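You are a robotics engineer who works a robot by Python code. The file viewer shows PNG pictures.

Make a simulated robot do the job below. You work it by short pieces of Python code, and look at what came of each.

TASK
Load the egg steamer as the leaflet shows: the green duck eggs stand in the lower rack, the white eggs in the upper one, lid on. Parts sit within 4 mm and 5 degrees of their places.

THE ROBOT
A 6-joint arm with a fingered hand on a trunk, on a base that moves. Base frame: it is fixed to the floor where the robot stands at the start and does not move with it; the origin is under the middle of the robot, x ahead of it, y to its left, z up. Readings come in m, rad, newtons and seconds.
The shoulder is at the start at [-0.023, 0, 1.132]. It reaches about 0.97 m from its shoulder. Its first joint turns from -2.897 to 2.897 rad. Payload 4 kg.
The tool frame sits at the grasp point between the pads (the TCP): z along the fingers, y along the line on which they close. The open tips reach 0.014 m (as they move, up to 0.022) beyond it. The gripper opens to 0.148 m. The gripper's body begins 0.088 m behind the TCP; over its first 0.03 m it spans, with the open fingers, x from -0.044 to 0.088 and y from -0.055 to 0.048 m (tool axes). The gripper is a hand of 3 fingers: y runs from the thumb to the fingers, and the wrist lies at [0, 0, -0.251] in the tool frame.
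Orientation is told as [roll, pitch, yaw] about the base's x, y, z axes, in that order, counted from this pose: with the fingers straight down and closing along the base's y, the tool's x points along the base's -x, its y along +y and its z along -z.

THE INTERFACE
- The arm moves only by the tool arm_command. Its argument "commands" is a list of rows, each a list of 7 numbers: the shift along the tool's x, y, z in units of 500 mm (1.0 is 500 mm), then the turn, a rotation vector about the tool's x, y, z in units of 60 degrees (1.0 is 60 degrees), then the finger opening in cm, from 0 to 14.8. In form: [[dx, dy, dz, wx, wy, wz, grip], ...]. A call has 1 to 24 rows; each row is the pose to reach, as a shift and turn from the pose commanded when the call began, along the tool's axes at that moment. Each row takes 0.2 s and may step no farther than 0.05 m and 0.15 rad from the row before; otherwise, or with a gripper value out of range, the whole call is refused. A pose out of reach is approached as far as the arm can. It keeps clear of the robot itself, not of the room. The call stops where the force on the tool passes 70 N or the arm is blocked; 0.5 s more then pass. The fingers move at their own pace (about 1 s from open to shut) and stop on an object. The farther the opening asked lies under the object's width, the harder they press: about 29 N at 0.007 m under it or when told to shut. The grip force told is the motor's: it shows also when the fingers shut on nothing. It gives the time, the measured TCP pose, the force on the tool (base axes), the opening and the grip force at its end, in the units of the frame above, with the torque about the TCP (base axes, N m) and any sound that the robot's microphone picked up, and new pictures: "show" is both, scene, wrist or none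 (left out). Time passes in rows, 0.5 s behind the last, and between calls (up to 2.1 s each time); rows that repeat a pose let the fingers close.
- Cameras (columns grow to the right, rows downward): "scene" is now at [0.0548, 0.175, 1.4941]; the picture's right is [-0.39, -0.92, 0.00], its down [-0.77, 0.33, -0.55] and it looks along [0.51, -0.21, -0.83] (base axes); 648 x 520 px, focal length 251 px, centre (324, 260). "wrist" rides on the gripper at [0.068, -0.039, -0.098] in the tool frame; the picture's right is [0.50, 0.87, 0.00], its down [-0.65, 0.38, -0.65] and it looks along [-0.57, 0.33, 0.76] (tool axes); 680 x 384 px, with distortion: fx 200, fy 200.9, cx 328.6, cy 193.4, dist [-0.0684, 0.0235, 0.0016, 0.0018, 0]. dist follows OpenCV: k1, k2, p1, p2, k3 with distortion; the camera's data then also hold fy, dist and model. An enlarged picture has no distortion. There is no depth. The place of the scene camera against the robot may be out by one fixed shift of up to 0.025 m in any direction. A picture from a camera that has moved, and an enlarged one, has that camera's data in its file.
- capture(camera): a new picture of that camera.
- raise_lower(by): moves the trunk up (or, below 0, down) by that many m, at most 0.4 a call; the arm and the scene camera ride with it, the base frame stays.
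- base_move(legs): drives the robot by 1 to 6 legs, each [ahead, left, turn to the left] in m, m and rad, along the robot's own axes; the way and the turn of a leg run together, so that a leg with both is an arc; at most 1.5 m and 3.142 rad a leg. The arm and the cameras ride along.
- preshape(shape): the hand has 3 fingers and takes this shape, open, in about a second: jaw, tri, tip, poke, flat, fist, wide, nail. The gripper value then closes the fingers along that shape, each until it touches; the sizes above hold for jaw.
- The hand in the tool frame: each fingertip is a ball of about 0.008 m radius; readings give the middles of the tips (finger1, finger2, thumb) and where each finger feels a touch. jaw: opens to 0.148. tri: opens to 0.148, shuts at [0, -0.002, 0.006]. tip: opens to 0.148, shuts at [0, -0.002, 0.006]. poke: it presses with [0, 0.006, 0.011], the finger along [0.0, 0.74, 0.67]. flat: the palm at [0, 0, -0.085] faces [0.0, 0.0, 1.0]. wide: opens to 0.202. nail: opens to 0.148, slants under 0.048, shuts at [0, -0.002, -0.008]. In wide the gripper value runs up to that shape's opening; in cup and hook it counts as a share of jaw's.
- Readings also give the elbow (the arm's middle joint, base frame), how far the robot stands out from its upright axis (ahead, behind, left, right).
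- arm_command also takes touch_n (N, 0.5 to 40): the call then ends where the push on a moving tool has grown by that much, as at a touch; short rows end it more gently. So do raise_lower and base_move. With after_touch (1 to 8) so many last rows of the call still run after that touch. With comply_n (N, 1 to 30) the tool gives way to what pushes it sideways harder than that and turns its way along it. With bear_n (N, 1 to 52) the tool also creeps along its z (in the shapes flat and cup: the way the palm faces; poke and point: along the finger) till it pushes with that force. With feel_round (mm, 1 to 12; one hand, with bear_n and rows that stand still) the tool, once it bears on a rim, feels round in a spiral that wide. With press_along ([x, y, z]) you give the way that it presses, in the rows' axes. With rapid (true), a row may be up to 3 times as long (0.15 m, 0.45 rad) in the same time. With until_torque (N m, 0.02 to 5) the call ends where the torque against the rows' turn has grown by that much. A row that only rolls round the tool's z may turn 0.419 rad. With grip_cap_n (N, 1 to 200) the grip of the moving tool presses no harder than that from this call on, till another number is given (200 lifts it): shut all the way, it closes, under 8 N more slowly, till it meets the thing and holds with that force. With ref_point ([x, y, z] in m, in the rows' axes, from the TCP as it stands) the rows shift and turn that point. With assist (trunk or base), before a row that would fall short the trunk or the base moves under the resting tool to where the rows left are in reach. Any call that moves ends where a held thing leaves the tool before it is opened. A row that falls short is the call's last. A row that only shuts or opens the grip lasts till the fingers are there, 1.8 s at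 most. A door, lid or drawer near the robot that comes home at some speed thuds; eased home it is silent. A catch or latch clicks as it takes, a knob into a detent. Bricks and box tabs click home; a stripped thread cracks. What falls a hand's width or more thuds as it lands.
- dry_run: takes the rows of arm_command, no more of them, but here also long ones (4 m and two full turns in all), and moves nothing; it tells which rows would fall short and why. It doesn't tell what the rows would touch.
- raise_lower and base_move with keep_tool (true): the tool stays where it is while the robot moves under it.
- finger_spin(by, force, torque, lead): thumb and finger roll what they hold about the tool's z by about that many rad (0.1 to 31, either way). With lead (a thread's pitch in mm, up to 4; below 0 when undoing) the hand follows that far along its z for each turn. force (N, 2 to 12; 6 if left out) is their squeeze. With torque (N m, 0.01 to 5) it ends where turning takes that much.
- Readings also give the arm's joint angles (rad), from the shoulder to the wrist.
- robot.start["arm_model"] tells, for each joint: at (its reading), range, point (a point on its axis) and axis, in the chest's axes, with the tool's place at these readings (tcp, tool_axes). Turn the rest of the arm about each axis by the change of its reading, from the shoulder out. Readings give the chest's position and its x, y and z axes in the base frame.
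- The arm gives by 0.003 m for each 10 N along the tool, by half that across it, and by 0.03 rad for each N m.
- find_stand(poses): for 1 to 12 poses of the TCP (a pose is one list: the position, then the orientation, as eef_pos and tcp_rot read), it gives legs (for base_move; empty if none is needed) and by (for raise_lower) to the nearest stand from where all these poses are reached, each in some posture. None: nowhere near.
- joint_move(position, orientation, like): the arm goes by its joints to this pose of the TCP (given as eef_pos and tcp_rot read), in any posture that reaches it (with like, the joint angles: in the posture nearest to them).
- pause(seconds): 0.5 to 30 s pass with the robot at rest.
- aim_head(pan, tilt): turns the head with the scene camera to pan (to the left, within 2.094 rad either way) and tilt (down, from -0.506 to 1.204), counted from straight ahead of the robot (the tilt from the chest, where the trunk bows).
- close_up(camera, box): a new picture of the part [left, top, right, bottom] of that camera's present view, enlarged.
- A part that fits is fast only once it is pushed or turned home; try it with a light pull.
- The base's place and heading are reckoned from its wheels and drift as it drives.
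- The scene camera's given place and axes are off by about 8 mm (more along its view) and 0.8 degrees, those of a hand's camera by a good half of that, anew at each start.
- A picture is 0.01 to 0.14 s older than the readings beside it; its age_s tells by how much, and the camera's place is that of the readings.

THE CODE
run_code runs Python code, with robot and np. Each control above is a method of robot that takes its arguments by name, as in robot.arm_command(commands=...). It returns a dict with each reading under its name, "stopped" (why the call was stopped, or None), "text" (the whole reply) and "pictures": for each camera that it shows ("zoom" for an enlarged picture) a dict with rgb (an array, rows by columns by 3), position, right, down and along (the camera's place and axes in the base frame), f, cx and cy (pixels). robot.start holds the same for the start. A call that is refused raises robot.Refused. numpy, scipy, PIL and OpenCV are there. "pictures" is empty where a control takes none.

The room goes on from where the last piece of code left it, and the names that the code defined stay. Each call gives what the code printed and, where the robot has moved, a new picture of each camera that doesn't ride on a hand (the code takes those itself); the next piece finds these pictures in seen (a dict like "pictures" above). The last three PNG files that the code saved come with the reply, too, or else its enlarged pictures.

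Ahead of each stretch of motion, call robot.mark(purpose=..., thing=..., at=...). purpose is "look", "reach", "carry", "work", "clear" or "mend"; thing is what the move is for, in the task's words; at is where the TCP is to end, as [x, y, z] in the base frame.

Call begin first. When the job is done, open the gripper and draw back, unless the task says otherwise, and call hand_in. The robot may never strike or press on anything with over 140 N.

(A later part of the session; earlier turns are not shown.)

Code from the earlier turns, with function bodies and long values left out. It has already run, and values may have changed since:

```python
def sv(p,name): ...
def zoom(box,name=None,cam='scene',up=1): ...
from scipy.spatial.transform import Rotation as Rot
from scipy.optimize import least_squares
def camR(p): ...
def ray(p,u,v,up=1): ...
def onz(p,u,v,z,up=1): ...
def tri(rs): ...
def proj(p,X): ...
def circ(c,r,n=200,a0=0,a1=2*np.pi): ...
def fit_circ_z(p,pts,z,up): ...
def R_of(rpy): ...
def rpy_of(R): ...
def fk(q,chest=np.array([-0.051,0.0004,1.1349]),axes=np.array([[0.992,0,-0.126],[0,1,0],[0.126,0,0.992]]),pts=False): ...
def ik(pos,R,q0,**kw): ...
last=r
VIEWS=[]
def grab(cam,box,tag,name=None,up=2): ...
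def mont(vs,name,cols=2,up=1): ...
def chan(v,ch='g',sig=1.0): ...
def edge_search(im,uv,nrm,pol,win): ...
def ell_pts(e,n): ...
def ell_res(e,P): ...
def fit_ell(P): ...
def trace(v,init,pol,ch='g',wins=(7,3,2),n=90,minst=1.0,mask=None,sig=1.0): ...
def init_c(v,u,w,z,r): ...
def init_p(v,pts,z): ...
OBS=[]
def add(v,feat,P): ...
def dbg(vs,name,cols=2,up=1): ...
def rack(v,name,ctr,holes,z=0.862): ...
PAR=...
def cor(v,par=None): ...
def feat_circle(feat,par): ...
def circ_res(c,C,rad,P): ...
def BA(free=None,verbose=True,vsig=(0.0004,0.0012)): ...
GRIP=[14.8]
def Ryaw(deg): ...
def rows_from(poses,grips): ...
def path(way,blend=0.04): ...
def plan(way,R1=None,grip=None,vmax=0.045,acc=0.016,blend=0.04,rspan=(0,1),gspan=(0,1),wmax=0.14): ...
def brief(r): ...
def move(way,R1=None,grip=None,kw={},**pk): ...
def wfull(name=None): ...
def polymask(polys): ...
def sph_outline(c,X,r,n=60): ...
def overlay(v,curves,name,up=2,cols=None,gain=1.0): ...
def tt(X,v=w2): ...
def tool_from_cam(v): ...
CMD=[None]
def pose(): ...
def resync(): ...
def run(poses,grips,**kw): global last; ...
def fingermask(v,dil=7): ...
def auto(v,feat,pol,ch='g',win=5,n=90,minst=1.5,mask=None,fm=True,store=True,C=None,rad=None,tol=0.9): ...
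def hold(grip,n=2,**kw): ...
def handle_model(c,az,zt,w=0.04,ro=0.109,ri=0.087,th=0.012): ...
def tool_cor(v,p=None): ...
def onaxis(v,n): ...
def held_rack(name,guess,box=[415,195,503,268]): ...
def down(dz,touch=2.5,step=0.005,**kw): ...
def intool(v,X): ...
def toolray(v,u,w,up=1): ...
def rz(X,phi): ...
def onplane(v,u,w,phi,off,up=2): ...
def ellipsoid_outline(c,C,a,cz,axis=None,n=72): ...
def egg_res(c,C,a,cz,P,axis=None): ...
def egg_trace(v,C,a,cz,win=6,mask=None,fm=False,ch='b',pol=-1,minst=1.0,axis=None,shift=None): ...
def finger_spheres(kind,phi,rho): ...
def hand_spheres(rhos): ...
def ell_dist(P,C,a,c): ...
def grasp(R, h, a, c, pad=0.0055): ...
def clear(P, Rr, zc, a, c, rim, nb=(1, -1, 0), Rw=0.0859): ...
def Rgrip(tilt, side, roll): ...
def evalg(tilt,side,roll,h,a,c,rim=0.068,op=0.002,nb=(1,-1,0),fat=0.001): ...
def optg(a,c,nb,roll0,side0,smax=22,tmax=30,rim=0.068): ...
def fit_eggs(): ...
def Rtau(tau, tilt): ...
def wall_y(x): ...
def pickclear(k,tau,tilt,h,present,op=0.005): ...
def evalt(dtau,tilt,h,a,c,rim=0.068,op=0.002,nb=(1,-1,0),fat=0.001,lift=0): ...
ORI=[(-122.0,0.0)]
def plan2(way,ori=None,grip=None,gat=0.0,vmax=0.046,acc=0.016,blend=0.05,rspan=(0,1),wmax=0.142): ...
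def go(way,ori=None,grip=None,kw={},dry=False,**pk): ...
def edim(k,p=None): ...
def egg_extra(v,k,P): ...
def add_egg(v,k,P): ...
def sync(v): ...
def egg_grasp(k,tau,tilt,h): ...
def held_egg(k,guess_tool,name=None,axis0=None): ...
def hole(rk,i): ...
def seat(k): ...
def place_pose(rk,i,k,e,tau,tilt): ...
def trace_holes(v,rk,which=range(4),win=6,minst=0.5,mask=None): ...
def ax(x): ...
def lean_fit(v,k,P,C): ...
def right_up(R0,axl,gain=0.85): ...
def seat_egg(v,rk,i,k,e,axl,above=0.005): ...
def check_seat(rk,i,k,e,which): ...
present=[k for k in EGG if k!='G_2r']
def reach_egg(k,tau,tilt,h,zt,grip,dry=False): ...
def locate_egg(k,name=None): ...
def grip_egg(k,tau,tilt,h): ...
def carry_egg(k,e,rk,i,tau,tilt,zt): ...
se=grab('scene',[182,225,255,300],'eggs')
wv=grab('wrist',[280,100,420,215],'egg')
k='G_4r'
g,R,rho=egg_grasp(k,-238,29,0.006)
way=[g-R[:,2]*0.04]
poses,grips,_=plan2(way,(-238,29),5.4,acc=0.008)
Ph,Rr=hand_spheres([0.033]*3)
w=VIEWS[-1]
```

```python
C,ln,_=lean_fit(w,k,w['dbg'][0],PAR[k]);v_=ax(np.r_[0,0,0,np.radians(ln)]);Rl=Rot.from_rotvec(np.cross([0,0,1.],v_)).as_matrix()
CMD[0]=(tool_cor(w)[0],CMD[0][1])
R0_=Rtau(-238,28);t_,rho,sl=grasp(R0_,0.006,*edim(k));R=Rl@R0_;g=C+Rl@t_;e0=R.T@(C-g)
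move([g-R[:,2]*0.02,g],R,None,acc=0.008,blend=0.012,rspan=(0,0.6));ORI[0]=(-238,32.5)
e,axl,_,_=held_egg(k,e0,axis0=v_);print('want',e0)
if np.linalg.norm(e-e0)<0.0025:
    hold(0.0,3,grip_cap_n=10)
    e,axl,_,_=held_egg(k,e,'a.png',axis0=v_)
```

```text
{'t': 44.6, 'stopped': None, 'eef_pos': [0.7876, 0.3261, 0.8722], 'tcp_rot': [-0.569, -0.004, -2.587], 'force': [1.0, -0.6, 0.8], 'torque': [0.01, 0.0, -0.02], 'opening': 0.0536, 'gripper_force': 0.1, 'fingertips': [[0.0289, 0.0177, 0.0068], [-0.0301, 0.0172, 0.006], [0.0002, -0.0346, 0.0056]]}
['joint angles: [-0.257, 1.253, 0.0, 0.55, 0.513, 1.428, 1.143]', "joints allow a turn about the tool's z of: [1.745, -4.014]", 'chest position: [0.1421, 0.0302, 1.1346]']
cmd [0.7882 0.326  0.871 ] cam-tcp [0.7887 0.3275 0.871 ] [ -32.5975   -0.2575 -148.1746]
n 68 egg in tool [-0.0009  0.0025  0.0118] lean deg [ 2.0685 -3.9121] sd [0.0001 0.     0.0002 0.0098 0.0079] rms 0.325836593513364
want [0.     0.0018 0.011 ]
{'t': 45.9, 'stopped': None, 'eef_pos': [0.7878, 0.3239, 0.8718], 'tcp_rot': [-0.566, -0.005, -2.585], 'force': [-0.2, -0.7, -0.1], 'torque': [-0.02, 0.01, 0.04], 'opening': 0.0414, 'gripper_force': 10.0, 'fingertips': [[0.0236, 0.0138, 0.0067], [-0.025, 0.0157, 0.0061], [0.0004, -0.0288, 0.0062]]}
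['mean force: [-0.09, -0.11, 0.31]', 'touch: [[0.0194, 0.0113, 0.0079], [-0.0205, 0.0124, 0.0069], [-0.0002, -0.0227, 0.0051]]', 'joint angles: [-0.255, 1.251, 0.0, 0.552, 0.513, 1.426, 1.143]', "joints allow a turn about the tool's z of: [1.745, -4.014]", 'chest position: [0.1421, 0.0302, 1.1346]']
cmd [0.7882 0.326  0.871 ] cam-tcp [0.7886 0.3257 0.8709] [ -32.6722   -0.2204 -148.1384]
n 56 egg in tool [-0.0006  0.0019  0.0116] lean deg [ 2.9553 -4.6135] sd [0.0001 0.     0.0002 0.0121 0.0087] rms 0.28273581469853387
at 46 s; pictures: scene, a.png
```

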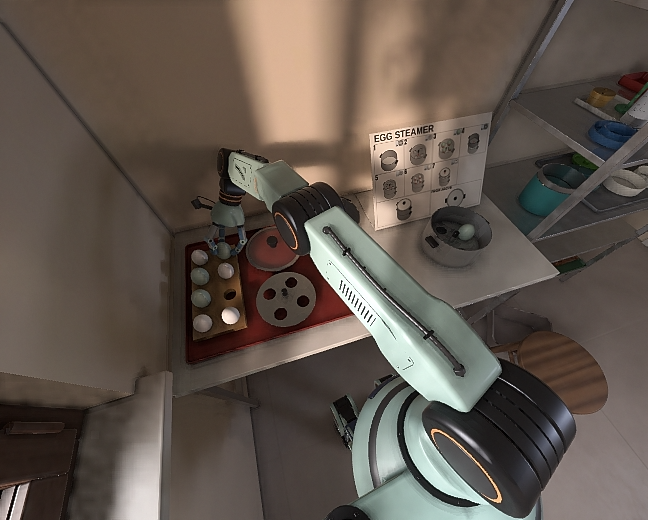

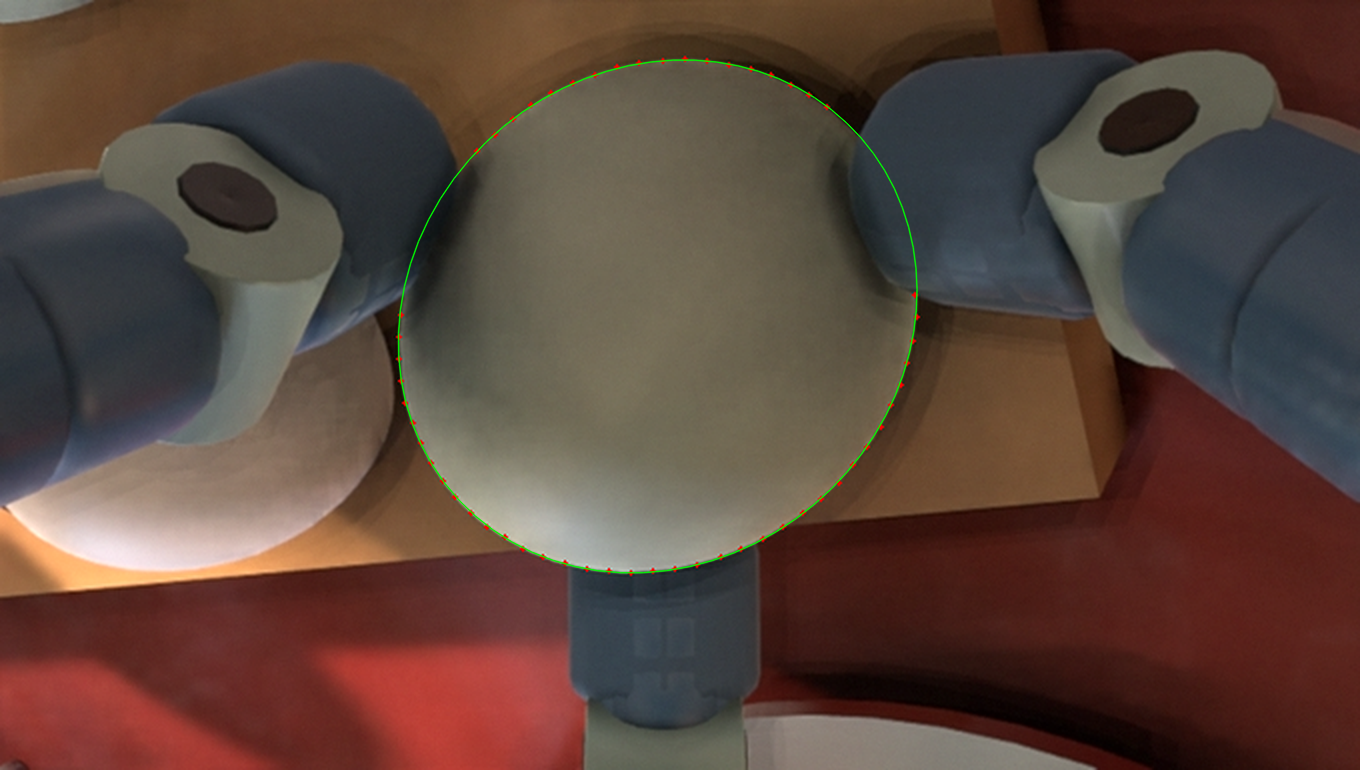

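```python
present.remove(k)
def carry_egg(k,e,rk,i,tau,tilt,zt):
    t,R=place_pose(rk,i,k,e,tau,tilt);p,_=pose()
    robot.mark(purpose='carry',thing=('green duck egg' if k[0]=='G' else 'white egg'),at=[float(x) for x in t])
    r=go([p+[0,0,0.025]],acc=0.006)
    if r['stopped']: return None
    e1,axl,_,_=held_egg(k,e)
    if np.linalg.norm(e1-e)>0.002: print('SLIPPING');return None
    way=[[p[0],p[1],0.99],[t[0],t[1],zt],t+[0,0,0.06]]
    if zt>1.02: way.insert(1,[t[0]+(p[0]-t[0])*0.27,t[1]+0.2,zt])
    r=go(way,(tau,tilt),rspan=(0.04,0.86),blend=0.055,acc=0.011)
    if r['stopped']: return None
    return held_egg(k,e1)[:2]
out=carry_egg(k,e,'rL',2,-205,27,0.995)
wfull('a.png')
```

```text
{'t': 47.2, 'stopped': None, 'eef_pos': [0.7879, 0.3278, 0.897], 'tcp_rot': [-0.566, -0.005, -2.585], 'force': [0.6, -0.2, -0.3], 'torque': [-0.03, 0.0, -0.03], 'opening': 0.0416, 'gripper_force': 9.7, 'fingertips': [[0.0236, 0.0138, 0.0067], [-0.025, 0.0157, 0.0061], [-0.0002, -0.0273, 0.0046]]}
['touch: [[0.0187, 0.0119, 0.0068], [-0.0195, 0.0119, 0.0075], [0.0003, -0.0234, 0.005]]', 'joint angles: [-0.258, 1.208, 0.0, 0.569, 0.511, 1.447, 1.157]', "joints allow a turn about the tool's z of: [1.745, -4.014]", 'chest position: [0.1421, 0.0302, 1.1346]']
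cmd [0.7882 0.326  0.896 ] cam-tcp [0.7878 0.3273 0.8948] [ -32.5708   -0.2126 -148.1871]
n 51 egg in tool [-0.0005  0.0018  0.0114] lean deg [ 3.3067 -4.5799] sd [0.0001 0.     0.0002 0.0116 0.0102] rms 0.2787081712417045
{'t': 52.0, 'stopped': None, 'eef_pos': [0.5016, -0.3532, 0.9408], 'tcp_rot': [-0.474, 0.001, -2.007], 'force': [-0.1, -1.1, 0.1], 'torque': [0.04, 0.02, 0.0], 'opening': 0.0418, 'gripper_force': 10.3, 'fingertips': [[0.0228, 0.0136, 0.0056], [-0.0245, 0.0137, 0.0052], [-0.0002, -0.0273, 0.0046]]}
['touch: [[0.0185, 0.011, 0.0068], [-0.0204, 0.011, 0.0071], [-0.0012, -0.0226, 0.0053]]', 'joint angles: [0.796, 0.787, 0.0, 1.339, -0.075, 1.372, -0.344]', "joints allow a turn about the tool's z of: [3.316, -2.618]", 'chest position: [0.1421, 0.0301, 1.1346]']
cmd [ 0.5004 -0.3516  0.9425] cam-tcp [ 0.5006 -0.3513  0.94  ] [ -27.1187    0.3841 -115.0079]
n 54 egg in tool [-0.0005  0.0018  0.0114] lean deg [ 0.6982 -1.391 ] sd [0.0001 0.0001 0.0002 0.0109 0.0111] rms 0.33348456584691366
at 52 s; pictures: scene, a.png
```

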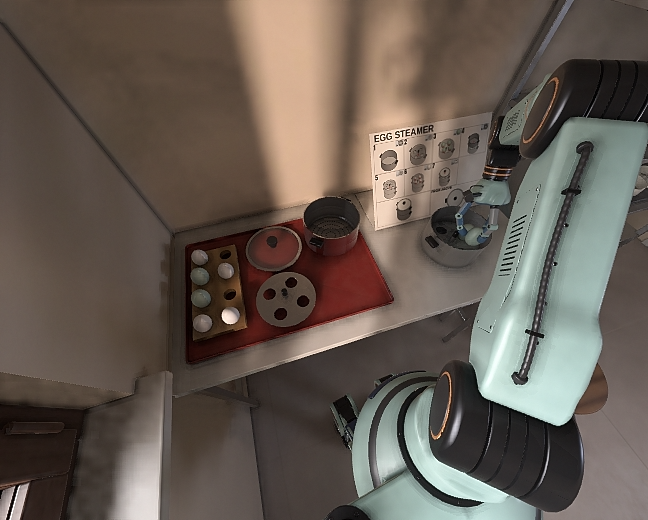

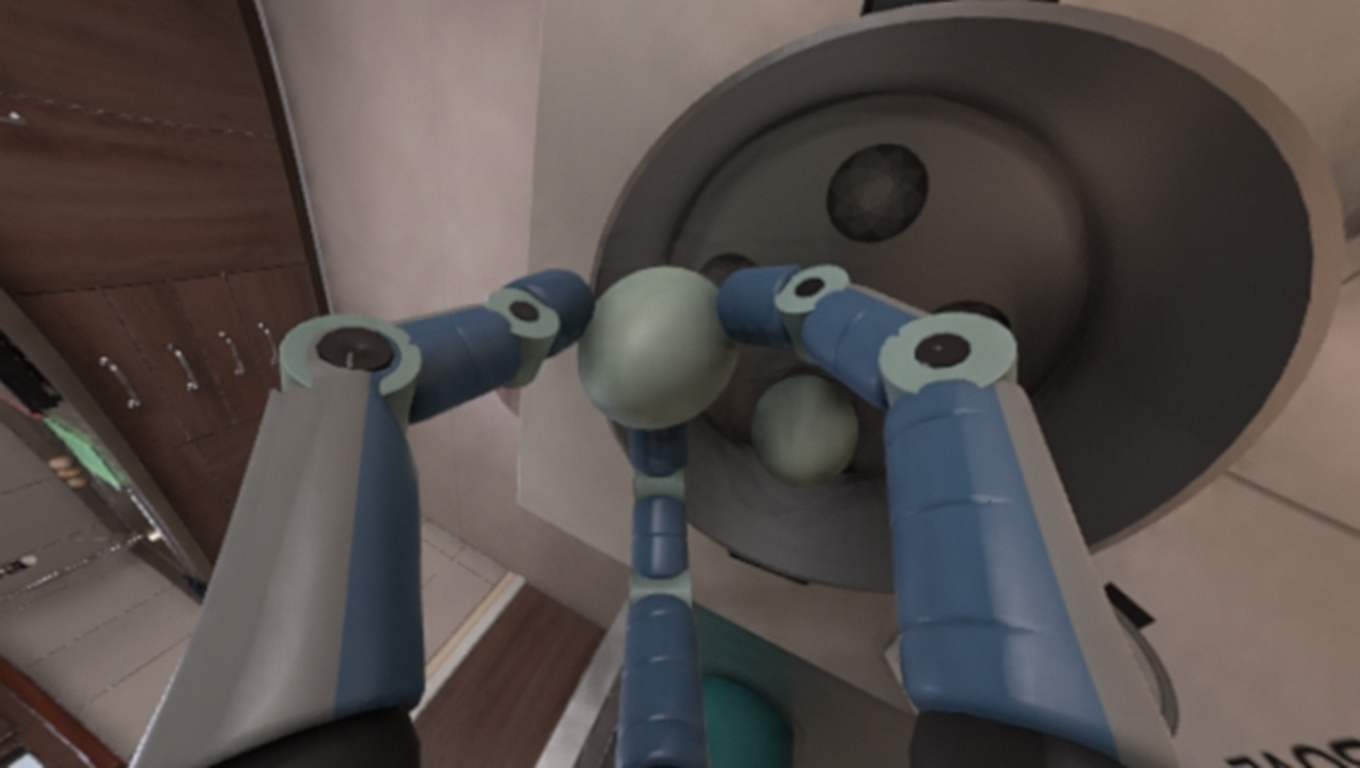

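```python
def local_fit(rk,pn,which,eggs=(),ek='G',name='a.png'):
    n0=len(OBS)
    vh=grab('wrist',[320,30,540,260],'rack');vp=grab('wrist',[280,0,680,310],'pot')
    trace_holes(vh,rk,which,win=8)
    auto(vp,(pn,'rim'),1,'r',n=160,win=5,minst=0.6,tol=1.2)
    obs=OBS[n0:];del OBS[n0:];eo=[]
    for i in eggs:
        try:
            P=egg_trace(vh,hole(rk,i)+[0,0,seat(ek)],*edim(ek),win=7,fm=True,pol=-1,ch='g',minst=0.5)
            if len(P)>25: eo.append((i,P))
        except Exception as ex: print('egg',i,'not traced')
    key='vw_%.1f'%vh['t'];r0=PAR[rk].copy()
    def un(x):
        p=dict(PAR);p[key]=x[:6];p[rk]=r0+[x[6],x[7],0,x[8]];return p
    def res(x):
        p=un(x);out=[x[:3]/0.002,x[3:6]/0.003,x[6:8]/0.0008,[x[8]/0.01]]
        for v,f,P in obs: out.append(circ_res(cor(v,p),*feat_circle(f,p),P)/0.6*np.sqrt(min(1,16/len(P))))
        for i,P in eo: out.append(egg_res(cor(vh,p),feat_circle((rk,'h%d'%i),p)[0]+[0,0,seat(ek)],*edim(ek),P)/1.0*np.sqrt(min(1,8/len(P))))
        return np.concatenate(out)
    s=least_squares(res,np.zeros(9),x_scale=0.001,loss='soft_l1');PAR.update(un(s.x))
    print('view',s.x[:6],'rack moved',s.x[6:],'cost',round(s.cost,1),'rack-pot mm',np.round((PAR[rk][:2]-PAR[pn][:2])*1000,1),'angle',np.degrees(PAR[rk][3]))
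    for i,P in eo: print('egg',i,lean_fit(vh,ek,P,hole(rk,i)+[0,0,seat(ek)])[1:])
    dbg([vh,vp],name);return vh
def real_clear(rk,pn,i,k,e,R1,rho,others):
    t1=hole(rk,i)+[0,0,seat(k)]-R1@e;P,Rr=hand_spheres([rho]*3);P=t1+P@R1.T;Rr=Rr+0.001
    rr=np.hypot(*(P[:,:2]-PAR[pn][:2]).T);dz=P[:,2]-PAR[pn][2];Rw=PAR['dims'][0]
    wall=(np.where(dz<0,Rw-rr,np.hypot(np.maximum(Rw-rr,0),dz))-Rr).min()
    Q=P-PAR[rk][:3];rk_=np.hypot(Q[:,0],Q[:,1])
    kn=(np.where(Q[:,2]>0.042,np.hypot(np.maximum(rk_-0.008,0),Q[:,2]-0.042),np.where(Q[:,2]>0.025,rk_-0.008,np.minimum(np.hypot(rk_-0.008,0.025-Q[:,2]),rk_-0.004)))-Rr).min()
    eg=[(ell_dist(P,hole(rk,j)+[0,0,seat(k)],*edim(k))[0]-Rr).min() for j in others]
    return np.round(np.r_[wall,kn,eg]*1000,1)
e,axl=out
vh=local_fit('rL','pot',[0,1,2],eggs=[3])
R1=right_up(tool_cor(vh)[1],axl);print(np.degrees(rpy_of(R1)),real_clear('rL','pot',2,'G',e,R1,0.031,[3]))
```

```text
('rL', 'h0') 9 shift mm [ 1.4  1.1 -0. ]
('rL', 'h1') 28 shift mm [ 1.7  0.3 -0.4]
('rL', 'h2') 12 shift mm [2.9 0.6 0. ]
('pot', 'rim') 66 shift mm [ 0.4  0.1 -0.1]
view [ 0.0002 -0.0004  0.0007  0.0014  0.0044 -0.0004] rack moved [0.0015 0.0004 0.0048] cost 34.7 rack-pot mm [-0.1  2.4] angle 1.1237704317092807
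egg 3 (array([0.989 , 0.6424]), array([1.7159, 2.1907]))
[ -26.1207   -0.4412 -115.0311] [3.1 6.5 7.9]
at 52 s; pictures: a.png
```

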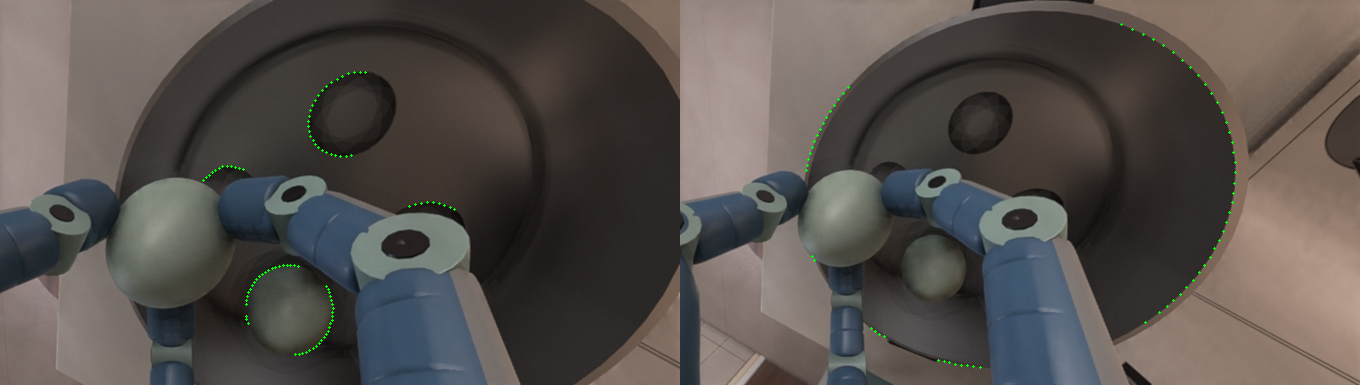

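```python
t1=seat_egg(vh,'rL',2,'G',e,axl);print('expected',t1)
e2,axl2,we2,_=held_egg('G',e,'b.png')
def check_seat(rk,i,k,e,which,eggs=()):
    n0=len(OBS);v=grab('wrist',[330,30,560,290],'rack');trace_holes(v,rk,which,win=9);obs=OBS[n0:];del OBS[n0:];eo=[]
    for j in eggs:
        try:
            P=egg_trace(v,hole(rk,j)+[0,0,seat(k)],*edim(k),win=8,fm=True,pol=-1,ch='g',minst=0.5)
            if len(P)>20: eo.append((j,P))
        except Exception: pass
    key='vw_%.1f'%v['t']
    def res(x):
        p=dict(PAR);p[key]=x;out=[x[:3]/0.002,x[3:6]/0.003]
        for v_,f,P in obs: out.append(circ_res(cor(v_,p),*feat_circle(f,p),P)/0.6*np.sqrt(min(1,16/len(P))))
        for j,P in eo: out.append(egg_res(cor(v,p),hole(rk,j)+[0,0,seat(k)],*edim(k),P)/1.0*np.sqrt(min(1,8/len(P))))
        return np.concatenate(out)
    PAR[key]=least_squares(res,np.zeros(6),x_scale=0.001,loss='soft_l1').x
    t0,R0=tool_cor(v);d=t0+R0@e-hole(rk,i)-[0,0,seat(k)];print('egg - seat mm',np.round(d*1000,1),PAR[key]);dbg([v],'a.png',cols=1,up=2);return d
d=check_seat('rL',2,'G',e2,[1],[3])
```

```text
shift [  1.6   0.2 -58.4]
{'t': 53.4, 'stopped': None, 'eef_pos': [0.5025, -0.3527, 0.8888], 'tcp_rot': [-0.448, -0.013, -2.007], 'force': [-0.1, 0.4, 0.1], 'torque': [-0.01, 0.01, 0.01], 'opening': 0.0418, 'gripper_force': 10.2, 'fingertips': [[0.0228, 0.0136, 0.0056], [-0.0245, 0.0137, 0.0052], [-0.0001, -0.0286, 0.0052]]}
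['touch: [[0.0186, 0.0109, 0.0068], [-0.0197, 0.0115, 0.0075], [-0.001, -0.0235, 0.0044]]', 'joint angles: [0.782, 0.853, 0.0, 1.368, -0.08, 1.248, -0.316]', "joints allow a turn about the tool's z of: [3.316, -2.618]", 'chest position: [0.1422, 0.0302, 1.1346]']
cmd [ 0.5018 -0.3513  0.8874] cam-tcp [ 0.502  -0.3523  0.888 ] [ -25.8353   -0.7455 -115.1364]
{'t': 55.1, 'stopped': "stopped in row 5: the force on the tool changed by as much as was asked; the commanded pose now lies on the row's line, as far along as the tool got", 'eef_pos': [0.503, -0.3534, 0.8816], 'tcp_rot': [-0.448, -0.013, -2.007], 'force': [-0.1, 0.0, 0.4], 'torque': [-0.01, -0.01, -0.01], 'opening': 0.0418, 'gripper_force': 9.7, 'fingertips': [[0.0228, 0.0136, 0.0056], [-0.0245, 0.0137, 0.0052], [-0.0001, -0.0286, 0.0052]]}
['touch: [[0.0189, 0.0112, 0.0069], [-0.02, 0.0122, 0.007], [-0.0004, -0.0229, 0.005]]', 'joint angles: [0.782, 0.871, 0.0, 1.363, -0.08, 1.237, -0.314]', "joints allow a turn about the tool's z of: [3.316, -2.618]", 'chest position: [0.1421, 0.0302, 1.1346]', "stopped in row 5: the force on the tool changed by as much as was asked; the commanded pose now lies on the row's line, as far along as the tool got"]
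cmd [ 0.5032 -0.353   0.8806] cam-tcp [ 0.5033 -0.3527  0.8796] [ -25.7241   -0.7798 -115.0507]
expected [ 0.5018 -0.3513  0.8824]
n 52 egg in tool [-0.0008  0.002   0.0118] lean deg [-0.5998 -1.5582] sd [0.0001 0.0001 0.0002 0.0102 0.012 ] rms 0.31200373098036444
('rL', 'h1') 29 shift mm [ 1.  -1.8 -0.6]
egg - seat mm [ 0.2  0.1 -0.1] [-0.0013  0.0016  0.0033  0.002   0.0006  0.0016]
at 55 s; pictures: scene, b.png, a.png
```

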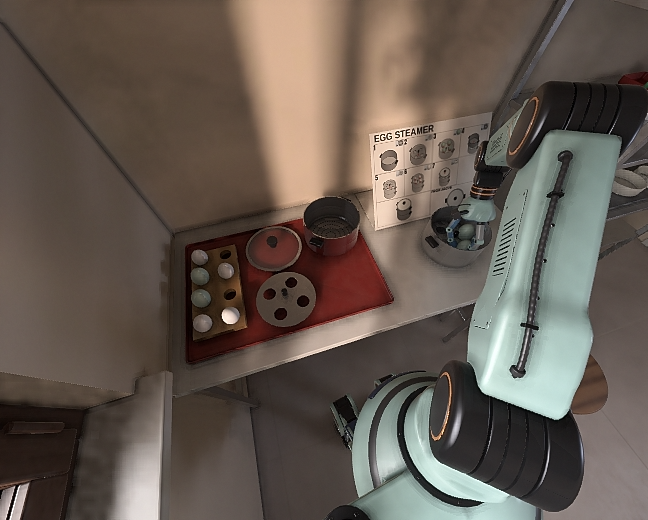

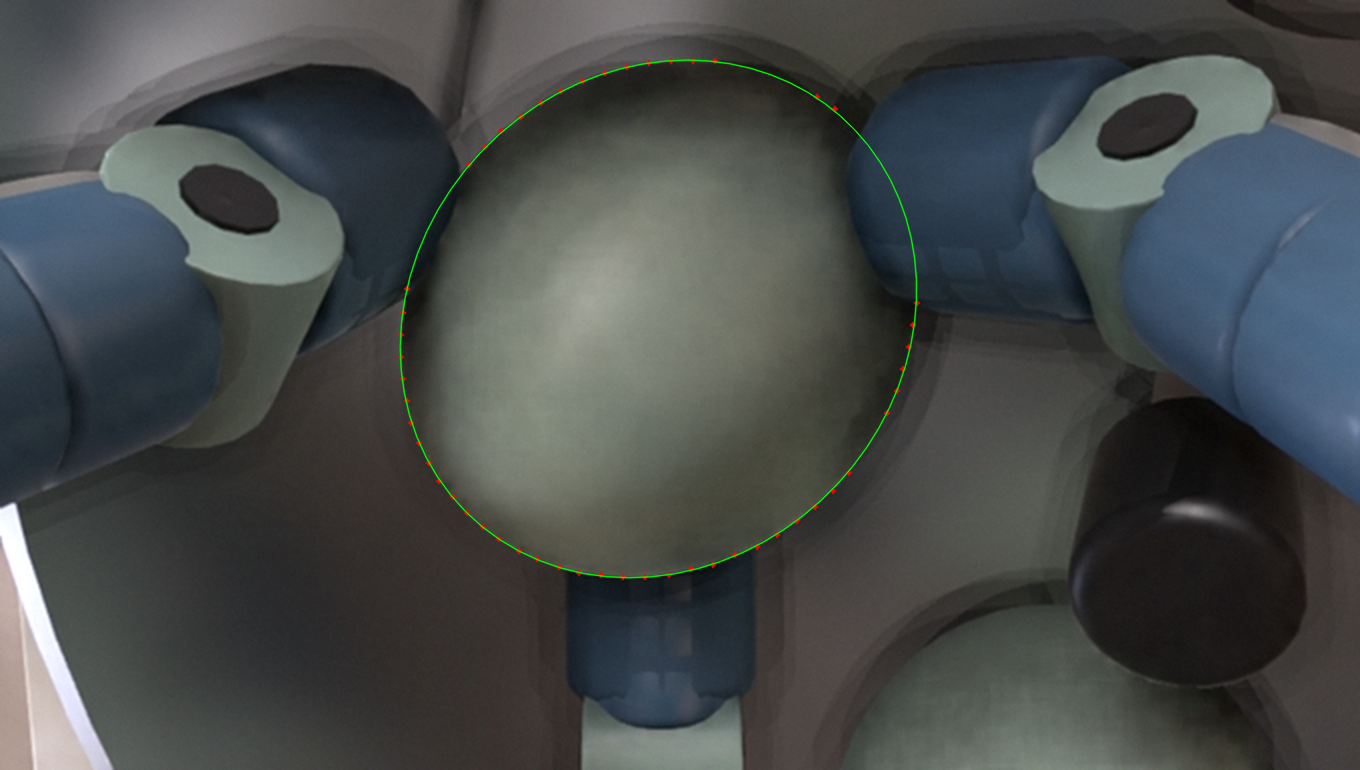

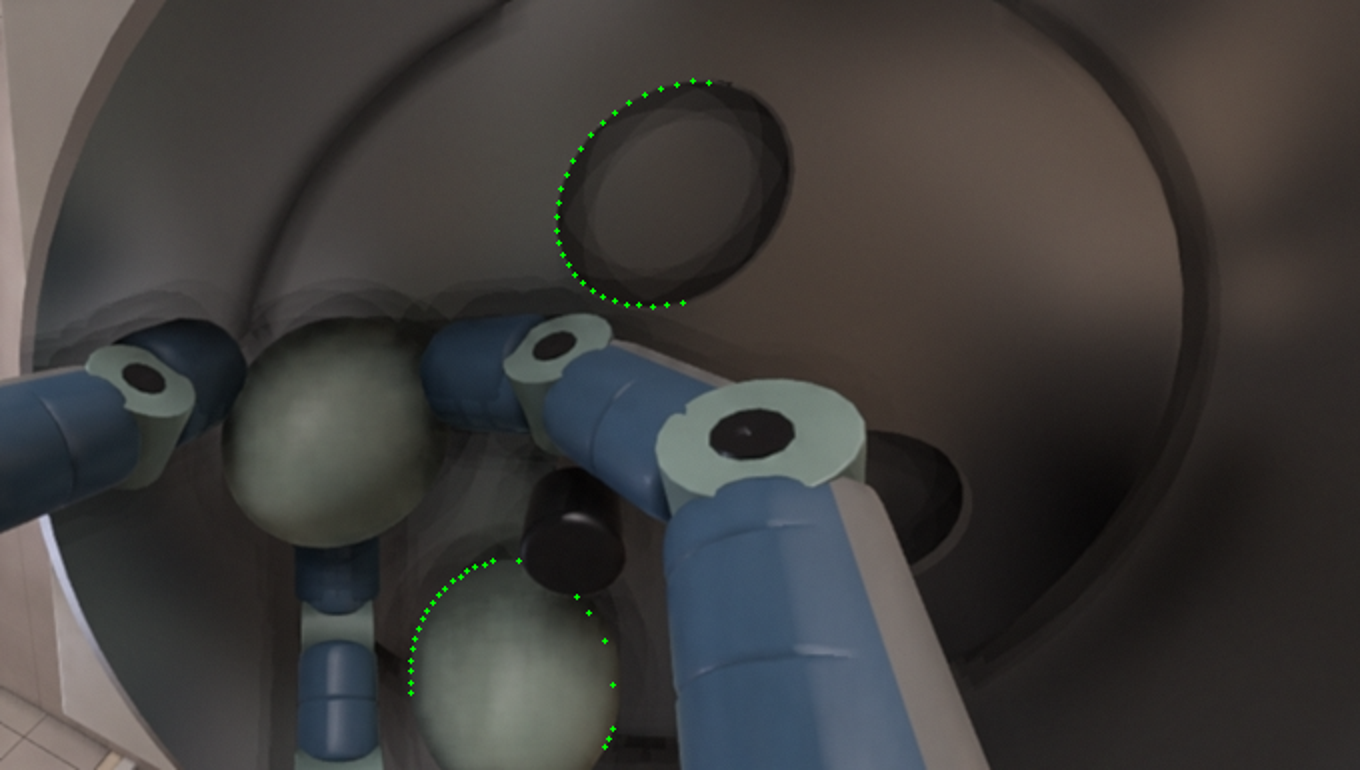

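```python
def release(k,e,grip,zt):
    p,_=pose();robot.mark(purpose='clear',thing=('green duck egg' if k[0]=='G' else 'white egg'),at=[float(p[0]),float(p[1]),zt])
    hold(grip,1);return held_egg(k,e)
release('G',e2,4.9,0.98)
for k,tl in (('G_2l',28),('G_3l',23)):
    print(k,[(tau,round(pickclear(k,tau,tl,0.006,[j for j in present if k=='G_2l' or j!='G_2l'])[0]*1000,1)) for tau in range(-300,-255,5)])
reach_egg('G_2l',-278,28,0.006,0.99,5.4,dry=True)
```

```text
{'t': 56.0, 'stopped': None, 'eef_pos': [0.5029, -0.3533, 0.8814], 'tcp_rot': [-0.448, -0.013, -2.007], 'force': [-0.3, -0.2, -0.5], 'torque': [-0.04, -0.05, 0.02], 'opening': 0.0468, 'gripper_force': 0.1, 'fingertips': [[0.0264, 0.016, 0.0065], [-0.0276, 0.0163, 0.0065], [-0.0005, -0.0325, 0.0062]]}
['mean force: [0.13, 0.08, -0.16]', 'joint angles: [0.782, 0.871, 0.0, 1.365, -0.08, 1.236, -0.314]', "joints allow a turn about the tool's z of: [3.316, -2.618]", 'chest position: [0.1421, 0.0302, 1.1346]']
cmd [ 0.5032 -0.353   0.8806] cam-tcp [ 0.5033 -0.3526  0.8793] [ -25.7335   -0.7668 -115.0479]
n 62 egg in tool [-0.0009  0.0019  0.0116] lean deg [ 0.0759 -0.7735] sd [0.0001 0.0001 0.0002 0.0093 0.0099] rms 0.34424081363582204
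G_2l [(-300, np.float64(-3.9)), (-295, np.float64(-1.1)), (-290, np.float64(2.2)), (-285, np.float64(6.0)), (-280, np.float64(10.0)), (-275, np.float64(10.6)), (-270, np.float64(6.4)), (-265, np.float64(2.4)), (-260, np.float64(-1.3))]
G_3l [(-300, np.float64(9.1)), (-295, np.float64(13.4)), (-290, np.float64(17.7)), (-285, np.float64(20.5)), (-280, np.float64(17.2)), (-275, np.float64(13.5)), (-270, np.float64(9.5)), (-265, np.float64(5.6)), (-260, np.float64(2.1))]
pick clearance (np.float64(0.011649751087609132), np.float64(0.040893419887886646))
22 every row is in reach
fingertips at the last pose, as now bent (base frame): [[0.668, 0.374, 0.903], [0.614, 0.381, 0.903], [0.648, 0.419, 0.925]]
at 56 s; pictures: scene, 183_zoom.png
```

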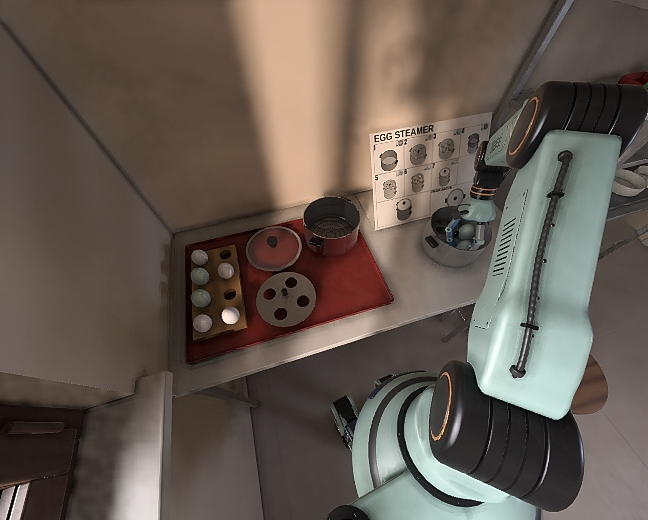

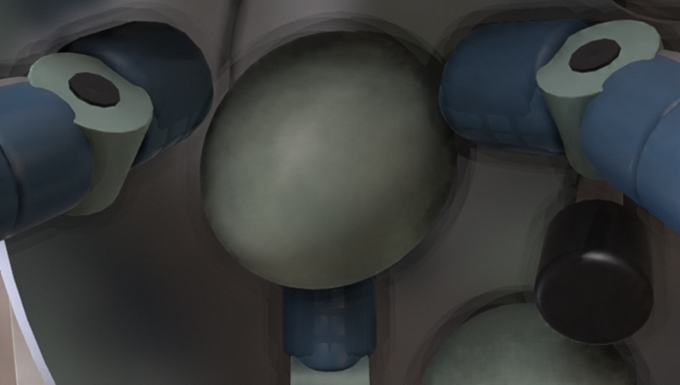

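```python
def plan2(way,ori=None,grip=None,gat=0.0,vmax=0.047,acc=0.016,blend=0.05,rspan=(0,1),wmax=0.142,start=None,end=None):
    p0,R0=pose();o0=np.array(ORI[0]);o1=o0 if ori is None else np.array(ori,float)
    Rc=Rot.from_matrix(Rtau(*o0).T@R0).as_rotvec()
    P,L=path([p0]+list(way),blend);T=L[-1]
    for n in range(1,60):
        k=np.arange(n);up=(k+0.75)*acc;dn=(n-k-0.25)*acc
        if start is not None: up=np.r_[start,np.full(60,vmax)][:n]
        if end is not None: dn=np.r_[end,np.full(60,vmax)][:n][::-1]
        w=np.minimum(np.minimum(up,dn),vmax)
        if w.sum()<T: continue
        s=np.cumsum(w)/w.sum();fr=np.clip((s-rspan[0])/(rspan[1]-rspan[0]),0,1)
        Rs=[Rtau(*(o0+(o1-o0)*f))@Rot.from_rotvec(Rc*(1-f)).as_matrix() for f in fr]
        st=[np.linalg.norm(Rot.from_matrix(a.T@b).as_rotvec()) for a,b in zip([R0]+Rs[:-1],Rs)]
        if max(st)<=wmax: break
    poses=[(np.array([np.interp(si*T,L,P[:,j]) for j in range(3)]),R) for si,R in zip(s,Rs)]
    grips=[GRIP[0] if (grip is None or si<gat) else grip for si in s]
    return poses,grips,tuple(o1)
def reach_egg(k,tau,tilt,h,zt,grip,dry=False):
    g,R,rho=egg_grasp(k,tau,tilt,h);print('pick clearance',pickclear(k,tau,tilt,h,present)[:2])
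    hov=g-R[:,2]*0.055;p,_=pose()
    way=[[p[0],p[1],zt],[hov[0],hov[1]-0.035,0.985],hov]
    if zt>1.02: way.insert(1,[p[0]+(hov[0]-p[0])*0.25,p[1]+0.19,zt])
    if not dry: robot.mark(purpose='reach',thing=('green duck egg' if k[0]=='G' else 'white egg'),at=[float(x) for x in g])
    return go(way,(tau,tilt),grip,gat=0.12,rspan=(0.09,0.95),blend=0.045,dry=dry,vmax=0.049,start=[0.006,0.013,0.023,0.036],end=[0.01,0.022,0.036])
def grip_egg(k,tau,tilt,h):
    g,R,rho=egg_grasp(k,tau,tilt,h)
    go([g-R[:,2]*0.025,g],acc=0.008,blend=0.015)
    e0=R.T@(PAR[k]-g)
    e,axl,_,_=held_egg(k,e0);print('want',e0)
    if np.linalg.norm(e-e0)>0.0028: print('OFF');return None
    hold(0.0,3,grip_cap_n=10)
    e,axl,_,_=held_egg(k,e,'b.png')
    ok=len(last.get('touch',[]))==3 and 0.036<last['opening']<0.046 and last['gripper_force']>8.5
    if ok: present.remove(k)
    return e if ok else None
def scene_check(rk,pn,filled,k,name='c.png',box=[415,200,500,272]):
    sx=grab('scene',box,'pot');sx['t']=1.9;c=cor(sx)
    overlay(sx,[proj(c,circ(*feat_circle((pn,'rim'),PAR)))]+[ellipsoid_outline(c,hole(rk,i)+[0,0,seat(k)],*edim(k)) for i in filled],name,gain=1.7);return sx
r=reach_egg('G_2l',-278,28,0.006,0.99,5.4)
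scene_check('rL','pot',[3,2],'G')
e=None
if not r['stopped'] and locate_egg('G_2l','a.png'): e=grip_egg('G_2l',-278,28,0.006)
print(e)
```

```text
pick clearance (np.float64(0.011649751087609132), np.float64(0.040893419887886646))
{'t': 60.8, 'stopped': None, 'eef_pos': [0.6427, 0.3863, 0.92], 'tcp_rot': [-0.489, -0.002, 3.005], 'force': [-0.4, 0.3, -0.2], 'torque': [-0.02, 0.01, 0.01], 'opening': 0.0536, 'gripper_force': 0.0, 'fingertips': [[0.0299, 0.0162, 0.0059], [-0.0302, 0.0172, 0.0059], [-0.0003, -0.0352, 0.0058]]}
['joint angles: [-0.487, 0.595, 0.0, 1.773, 0.77, 0.497, 1.527]', "joints allow a turn about the tool's z of: [1.396, -4.538]", 'chest position: [0.1422, 0.0303, 1.1346]']
cmd [0.6437 0.3861 0.9199] cam-tcp [0.6431 0.3884 0.9201] [-28.0143  -0.0952 172.2584]
G_2l 72 seen - model mm [0.9 1.4 0. ] rms 0.23
{'t': 62.1, 'stopped': None, 'eef_pos': [0.6492, 0.4107, 0.8714], 'tcp_rot': [-0.489, -0.002, 3.005], 'force': [0.4, -0.2, 0.5], 'torque': [0.02, 0.01, 0.0], 'opening': 0.0536, 'gripper_force': 0.0, 'fingertips': [[0.0299, 0.0162, 0.0059], [-0.0302, 0.0172, 0.0059], [-0.0003, -0.0352, 0.0058]]}
['joint angles: [-0.518, 0.726, 0.0, 1.698, 0.845, 0.443, 1.47]', "joints allow a turn about the tool's z of: [1.571, -4.363]", 'chest position: [0.1421, 0.0302, 1.1346]']
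cmd [0.6473 0.4117 0.8713] cam-tcp [0.6484 0.4127 0.8714] [-28.1046  -0.1394 172.3129]
n 69 egg in tool [-0.0011  0.002   0.0107] lean deg [-1.2005  0.4665] sd [0.0001 0.0001 0.0002 0.0104 0.0079] rms 0.40332507975874704
want [0.     0.0018 0.011 ]
{'t': 63.7, 'stopped': None, 'eef_pos': [0.649, 0.4106, 0.8715], 'tcp_rot': [-0.491, -0.002, 3.005], 'force': [0.5, -1.1, 0.4], 'torque': [0.04, 0.0, -0.01], 'opening': 0.0409, 'gripper_force': 9.9, 'fingertips': [[0.0246, 0.0126, 0.0048], [-0.0247, 0.0151, 0.0059], [0.0005, -0.0282, 0.0069]]}
['mean force: [-0.16, -0.07, 0.19]', 'touch: [[0.0194, 0.0111, 0.007], [-0.0208, 0.012, 0.0069], [-0.001, -0.0231, 0.005]]', 'joint angles: [-0.517, 0.726, 0.0, 1.7, 0.846, 0.442, 1.468]', "joints allow a turn about the tool's z of: [1.571, -4.363]", 'chest position: [0.1421, 0.0302, 1.1346]']
cmd [0.6473 0.4117 0.8713] cam-tcp [0.6482 0.4126 0.8714] [-28.1317  -0.1442 172.2872]
n 54 egg in tool [-0.0008  0.0019  0.0105] lean deg [-1.9772  0.0024] sd [0.0001 0.0001 0.0002 0.0121 0.0089] rms 0.33135662731392446
[-0.0008  0.0019  0.0105]
at 64 s; pictures: scene, c.png, a.png, b.png
```

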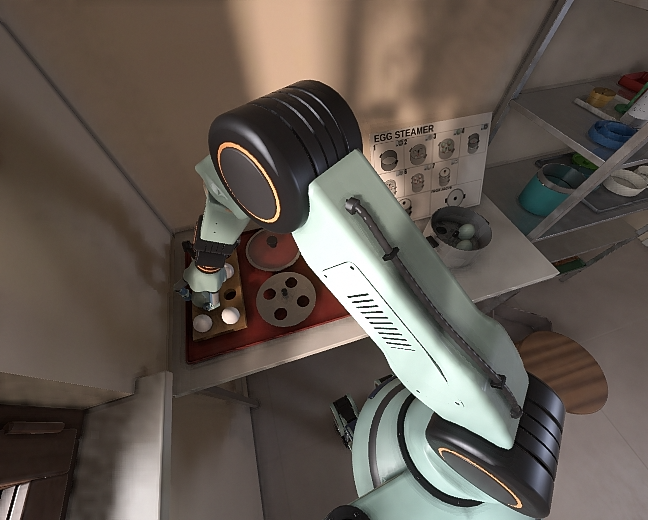

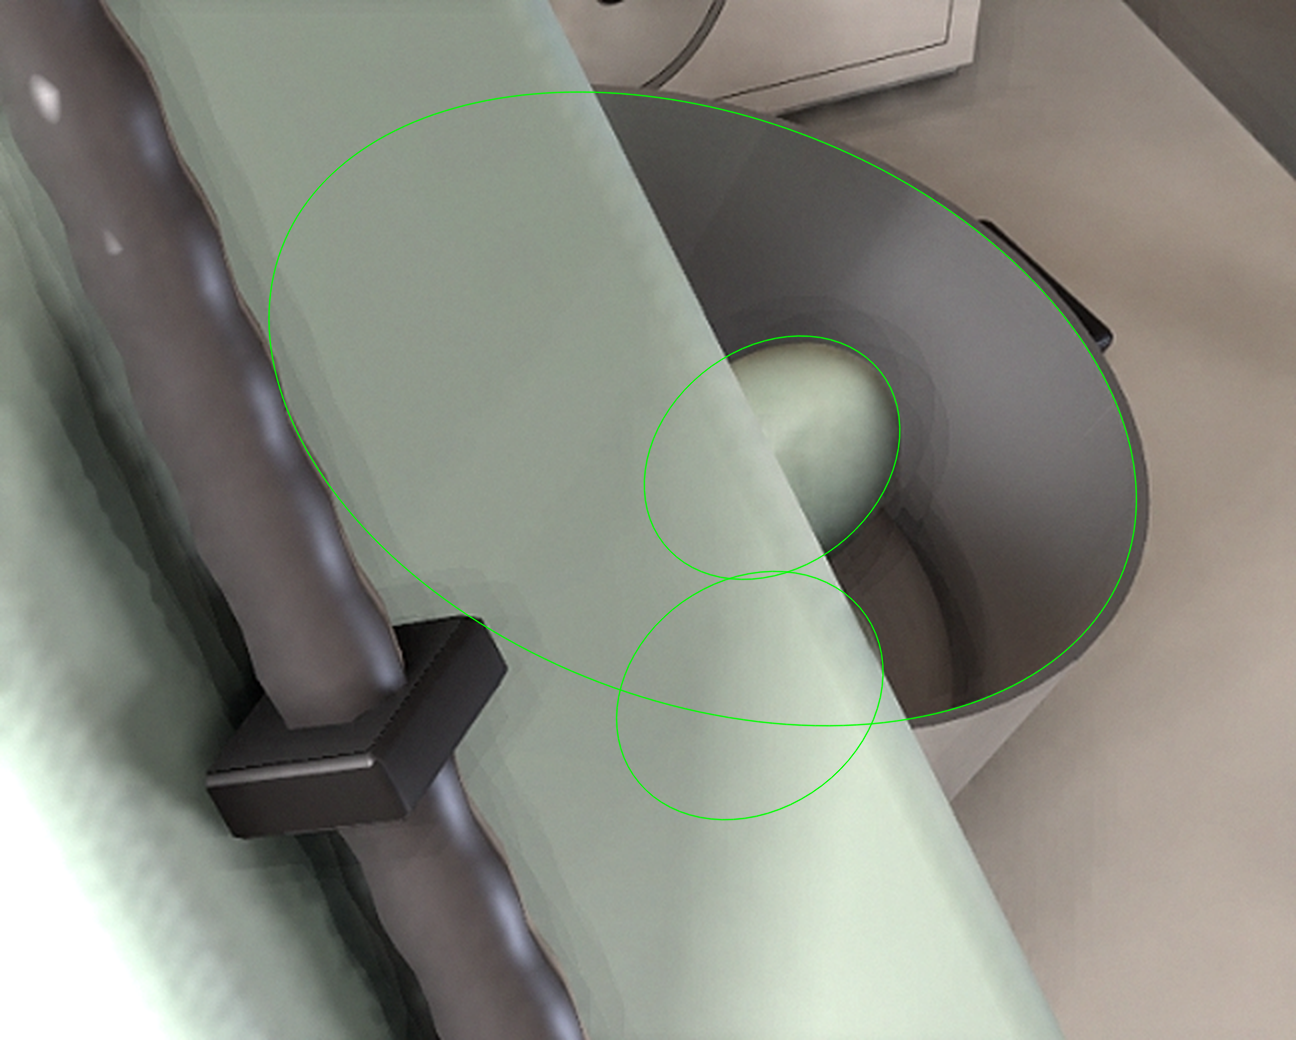

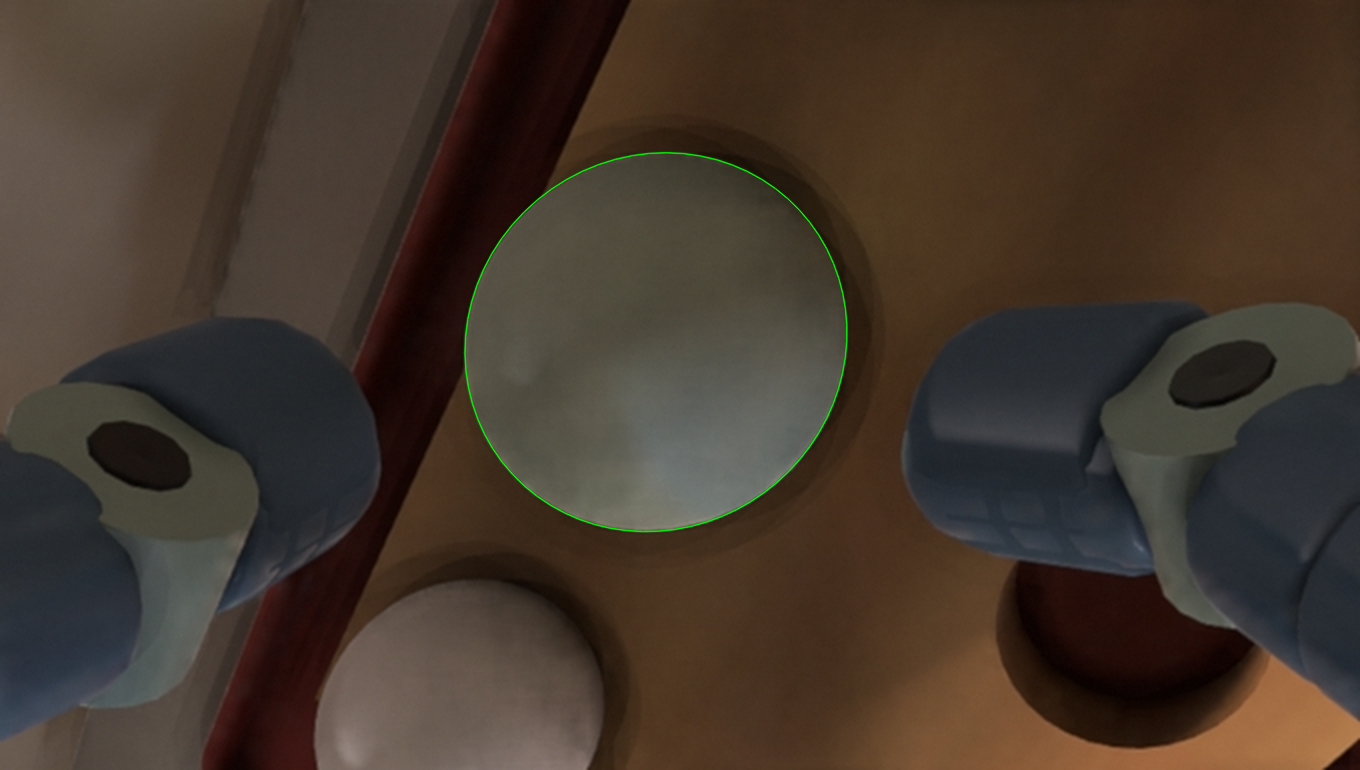

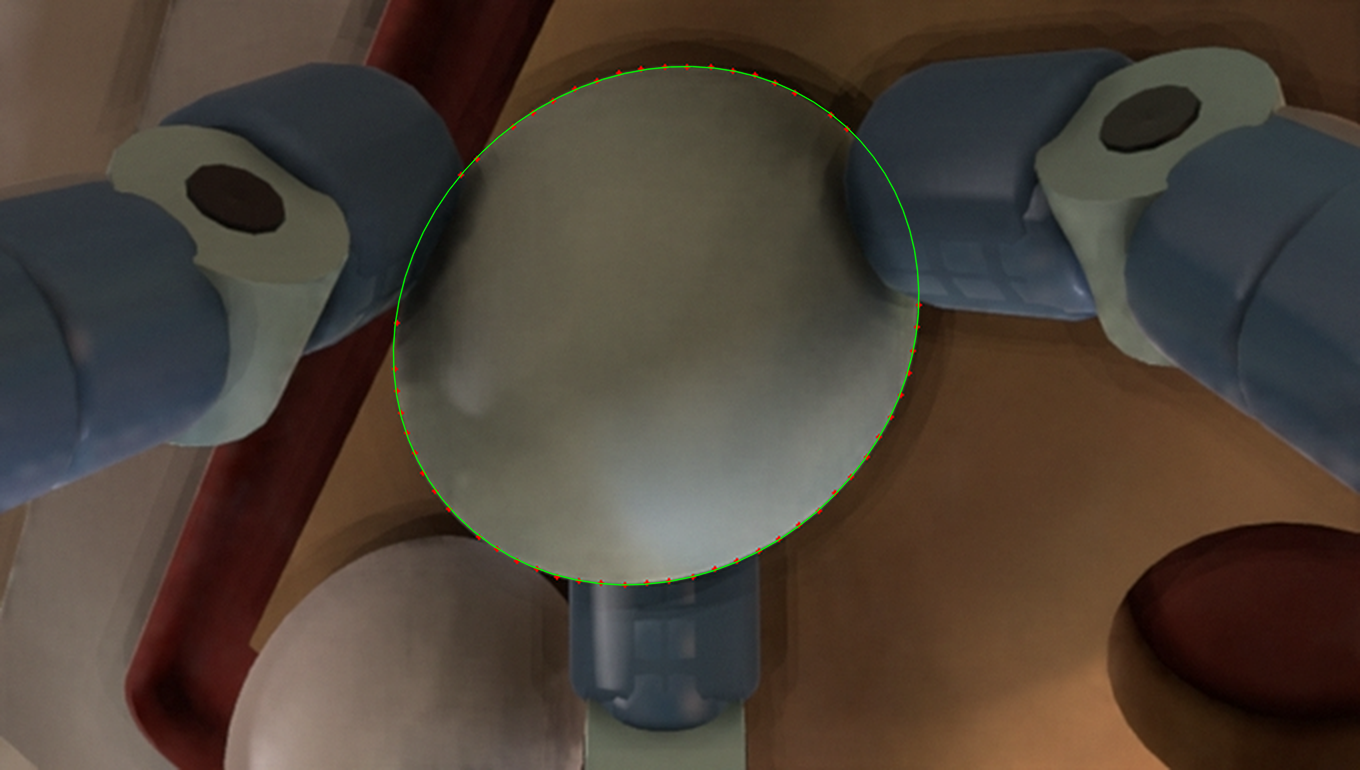

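```python
def debias(axl):
    R=Rtau(0,27);v=R@axl-np.radians([0.3,1.2,0]);return R.T@(v/np.linalg.norm(v))
out=carry_egg('G_2l',e,'rL',1,-295,27.5,0.995)
wfull('b.png')
e,axl=out;axl=debias(axl)
vh=local_fit('rL','pot',[0,1],eggs=[2])
R1=right_up(tool_cor(vh)[1],axl);print(np.degrees(rpy_of(R1)),real_clear('rL','pot',1,'G',e,R1,0.031,[2,3]))
```

```text
{'t': 64.9, 'stopped': None, 'eef_pos': [0.6481, 0.4115, 0.8961], 'tcp_rot': [-0.488, -0.003, 3.005], 'force': [0.6, -1.1, -1.6], 'torque': [-0.01, 0.01, 0.01], 'opening': 0.0409, 'gripper_force': 9.4, 'fingertips': [[0.0246, 0.0126, 0.0048], [-0.0247, 0.0151, 0.0059], [0.0005, -0.0282, 0.0069]]}
['touch: [[0.0197, 0.0109, 0.0063], [-0.0206, 0.0117, 0.0069], [-0.0009, -0.0232, 0.0053]]', 'joint angles: [-0.522, 0.675, 0.0, 1.707, 0.78, 0.469, 1.543]', "joints allow a turn about the tool's z of: [1.396, -4.538]", 'chest position: [0.1421, 0.0302, 1.1346]']
cmd [0.6473 0.4117 0.8963] cam-tcp [0.6487 0.4122 0.8958] [-28.1696  -0.0183 172.086 ]
n 56 egg in tool [-0.0008  0.0018  0.0105] lean deg [-1.9975  0.0105] sd [0.0001 0.0001 0.0002 0.0113 0.009 ] rms 0.34285098096979166
{'t': 69.7, 'stopped': None, 'eef_pos': [0.5469, -0.3038, 0.9416], 'tcp_rot': [-0.483, -0.001, 2.709], 'force': [0.2, 0.0, -0.4], 'torque': [-0.03, -0.01, 0.03], 'opening': 0.0412, 'gripper_force': 10.0, 'fingertips': [[0.023, 0.0137, 0.0049], [-0.0247, 0.0151, 0.0059], [0.0005, -0.0282, 0.0069]]}
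['touch: [[0.0197, 0.011, 0.006], [-0.0211, 0.0124, 0.0066], [-0.0008, -0.0232, 0.0043]]', 'joint angles: [0.944, 0.661, 0.0, 1.63, 0.583, 1.115, 0.702]', "joints allow a turn about the tool's z of: [2.269, -3.665]", 'chest position: [0.1421, 0.0301, 1.1346]']
cmd [ 0.546  -0.3037  0.9416] cam-tcp [ 0.5476 -0.3036  0.941 ] [-27.7588  -0.0061 155.0664]
n 49 egg in tool [-0.0006  0.0019  0.0108] lean deg [-1.3144 -1.8221] sd [0.0001 0.0001 0.0002 0.0112 0.0109] rms 0.31144039783525884
('rL', 'h0') 29 shift mm [ 1.6 -1.7 -0.2]
('rL', 'h1') 16 shift mm [ 2.1 -2.5 -0.1]
('pot', 'rim') 74 shift mm [ 3.4 -1.4 -1. ]
view [-0.0029  0.0009  0.0017  0.0045  0.0002  0.    ] rack moved [-0.0013  0.0001 -0.0024] cost 23.9 rack-pot mm [-1.4  2.4] angle 0.9839318413741599
egg 2 (array([  3.0155, -12.2967]), array([2.0806, 2.8041]))
[-25.6648   0.6359 155.0798] [ 0.2  6.7  7.9 18.6]
at 70 s; pictures: scene, b.png, a.png
```

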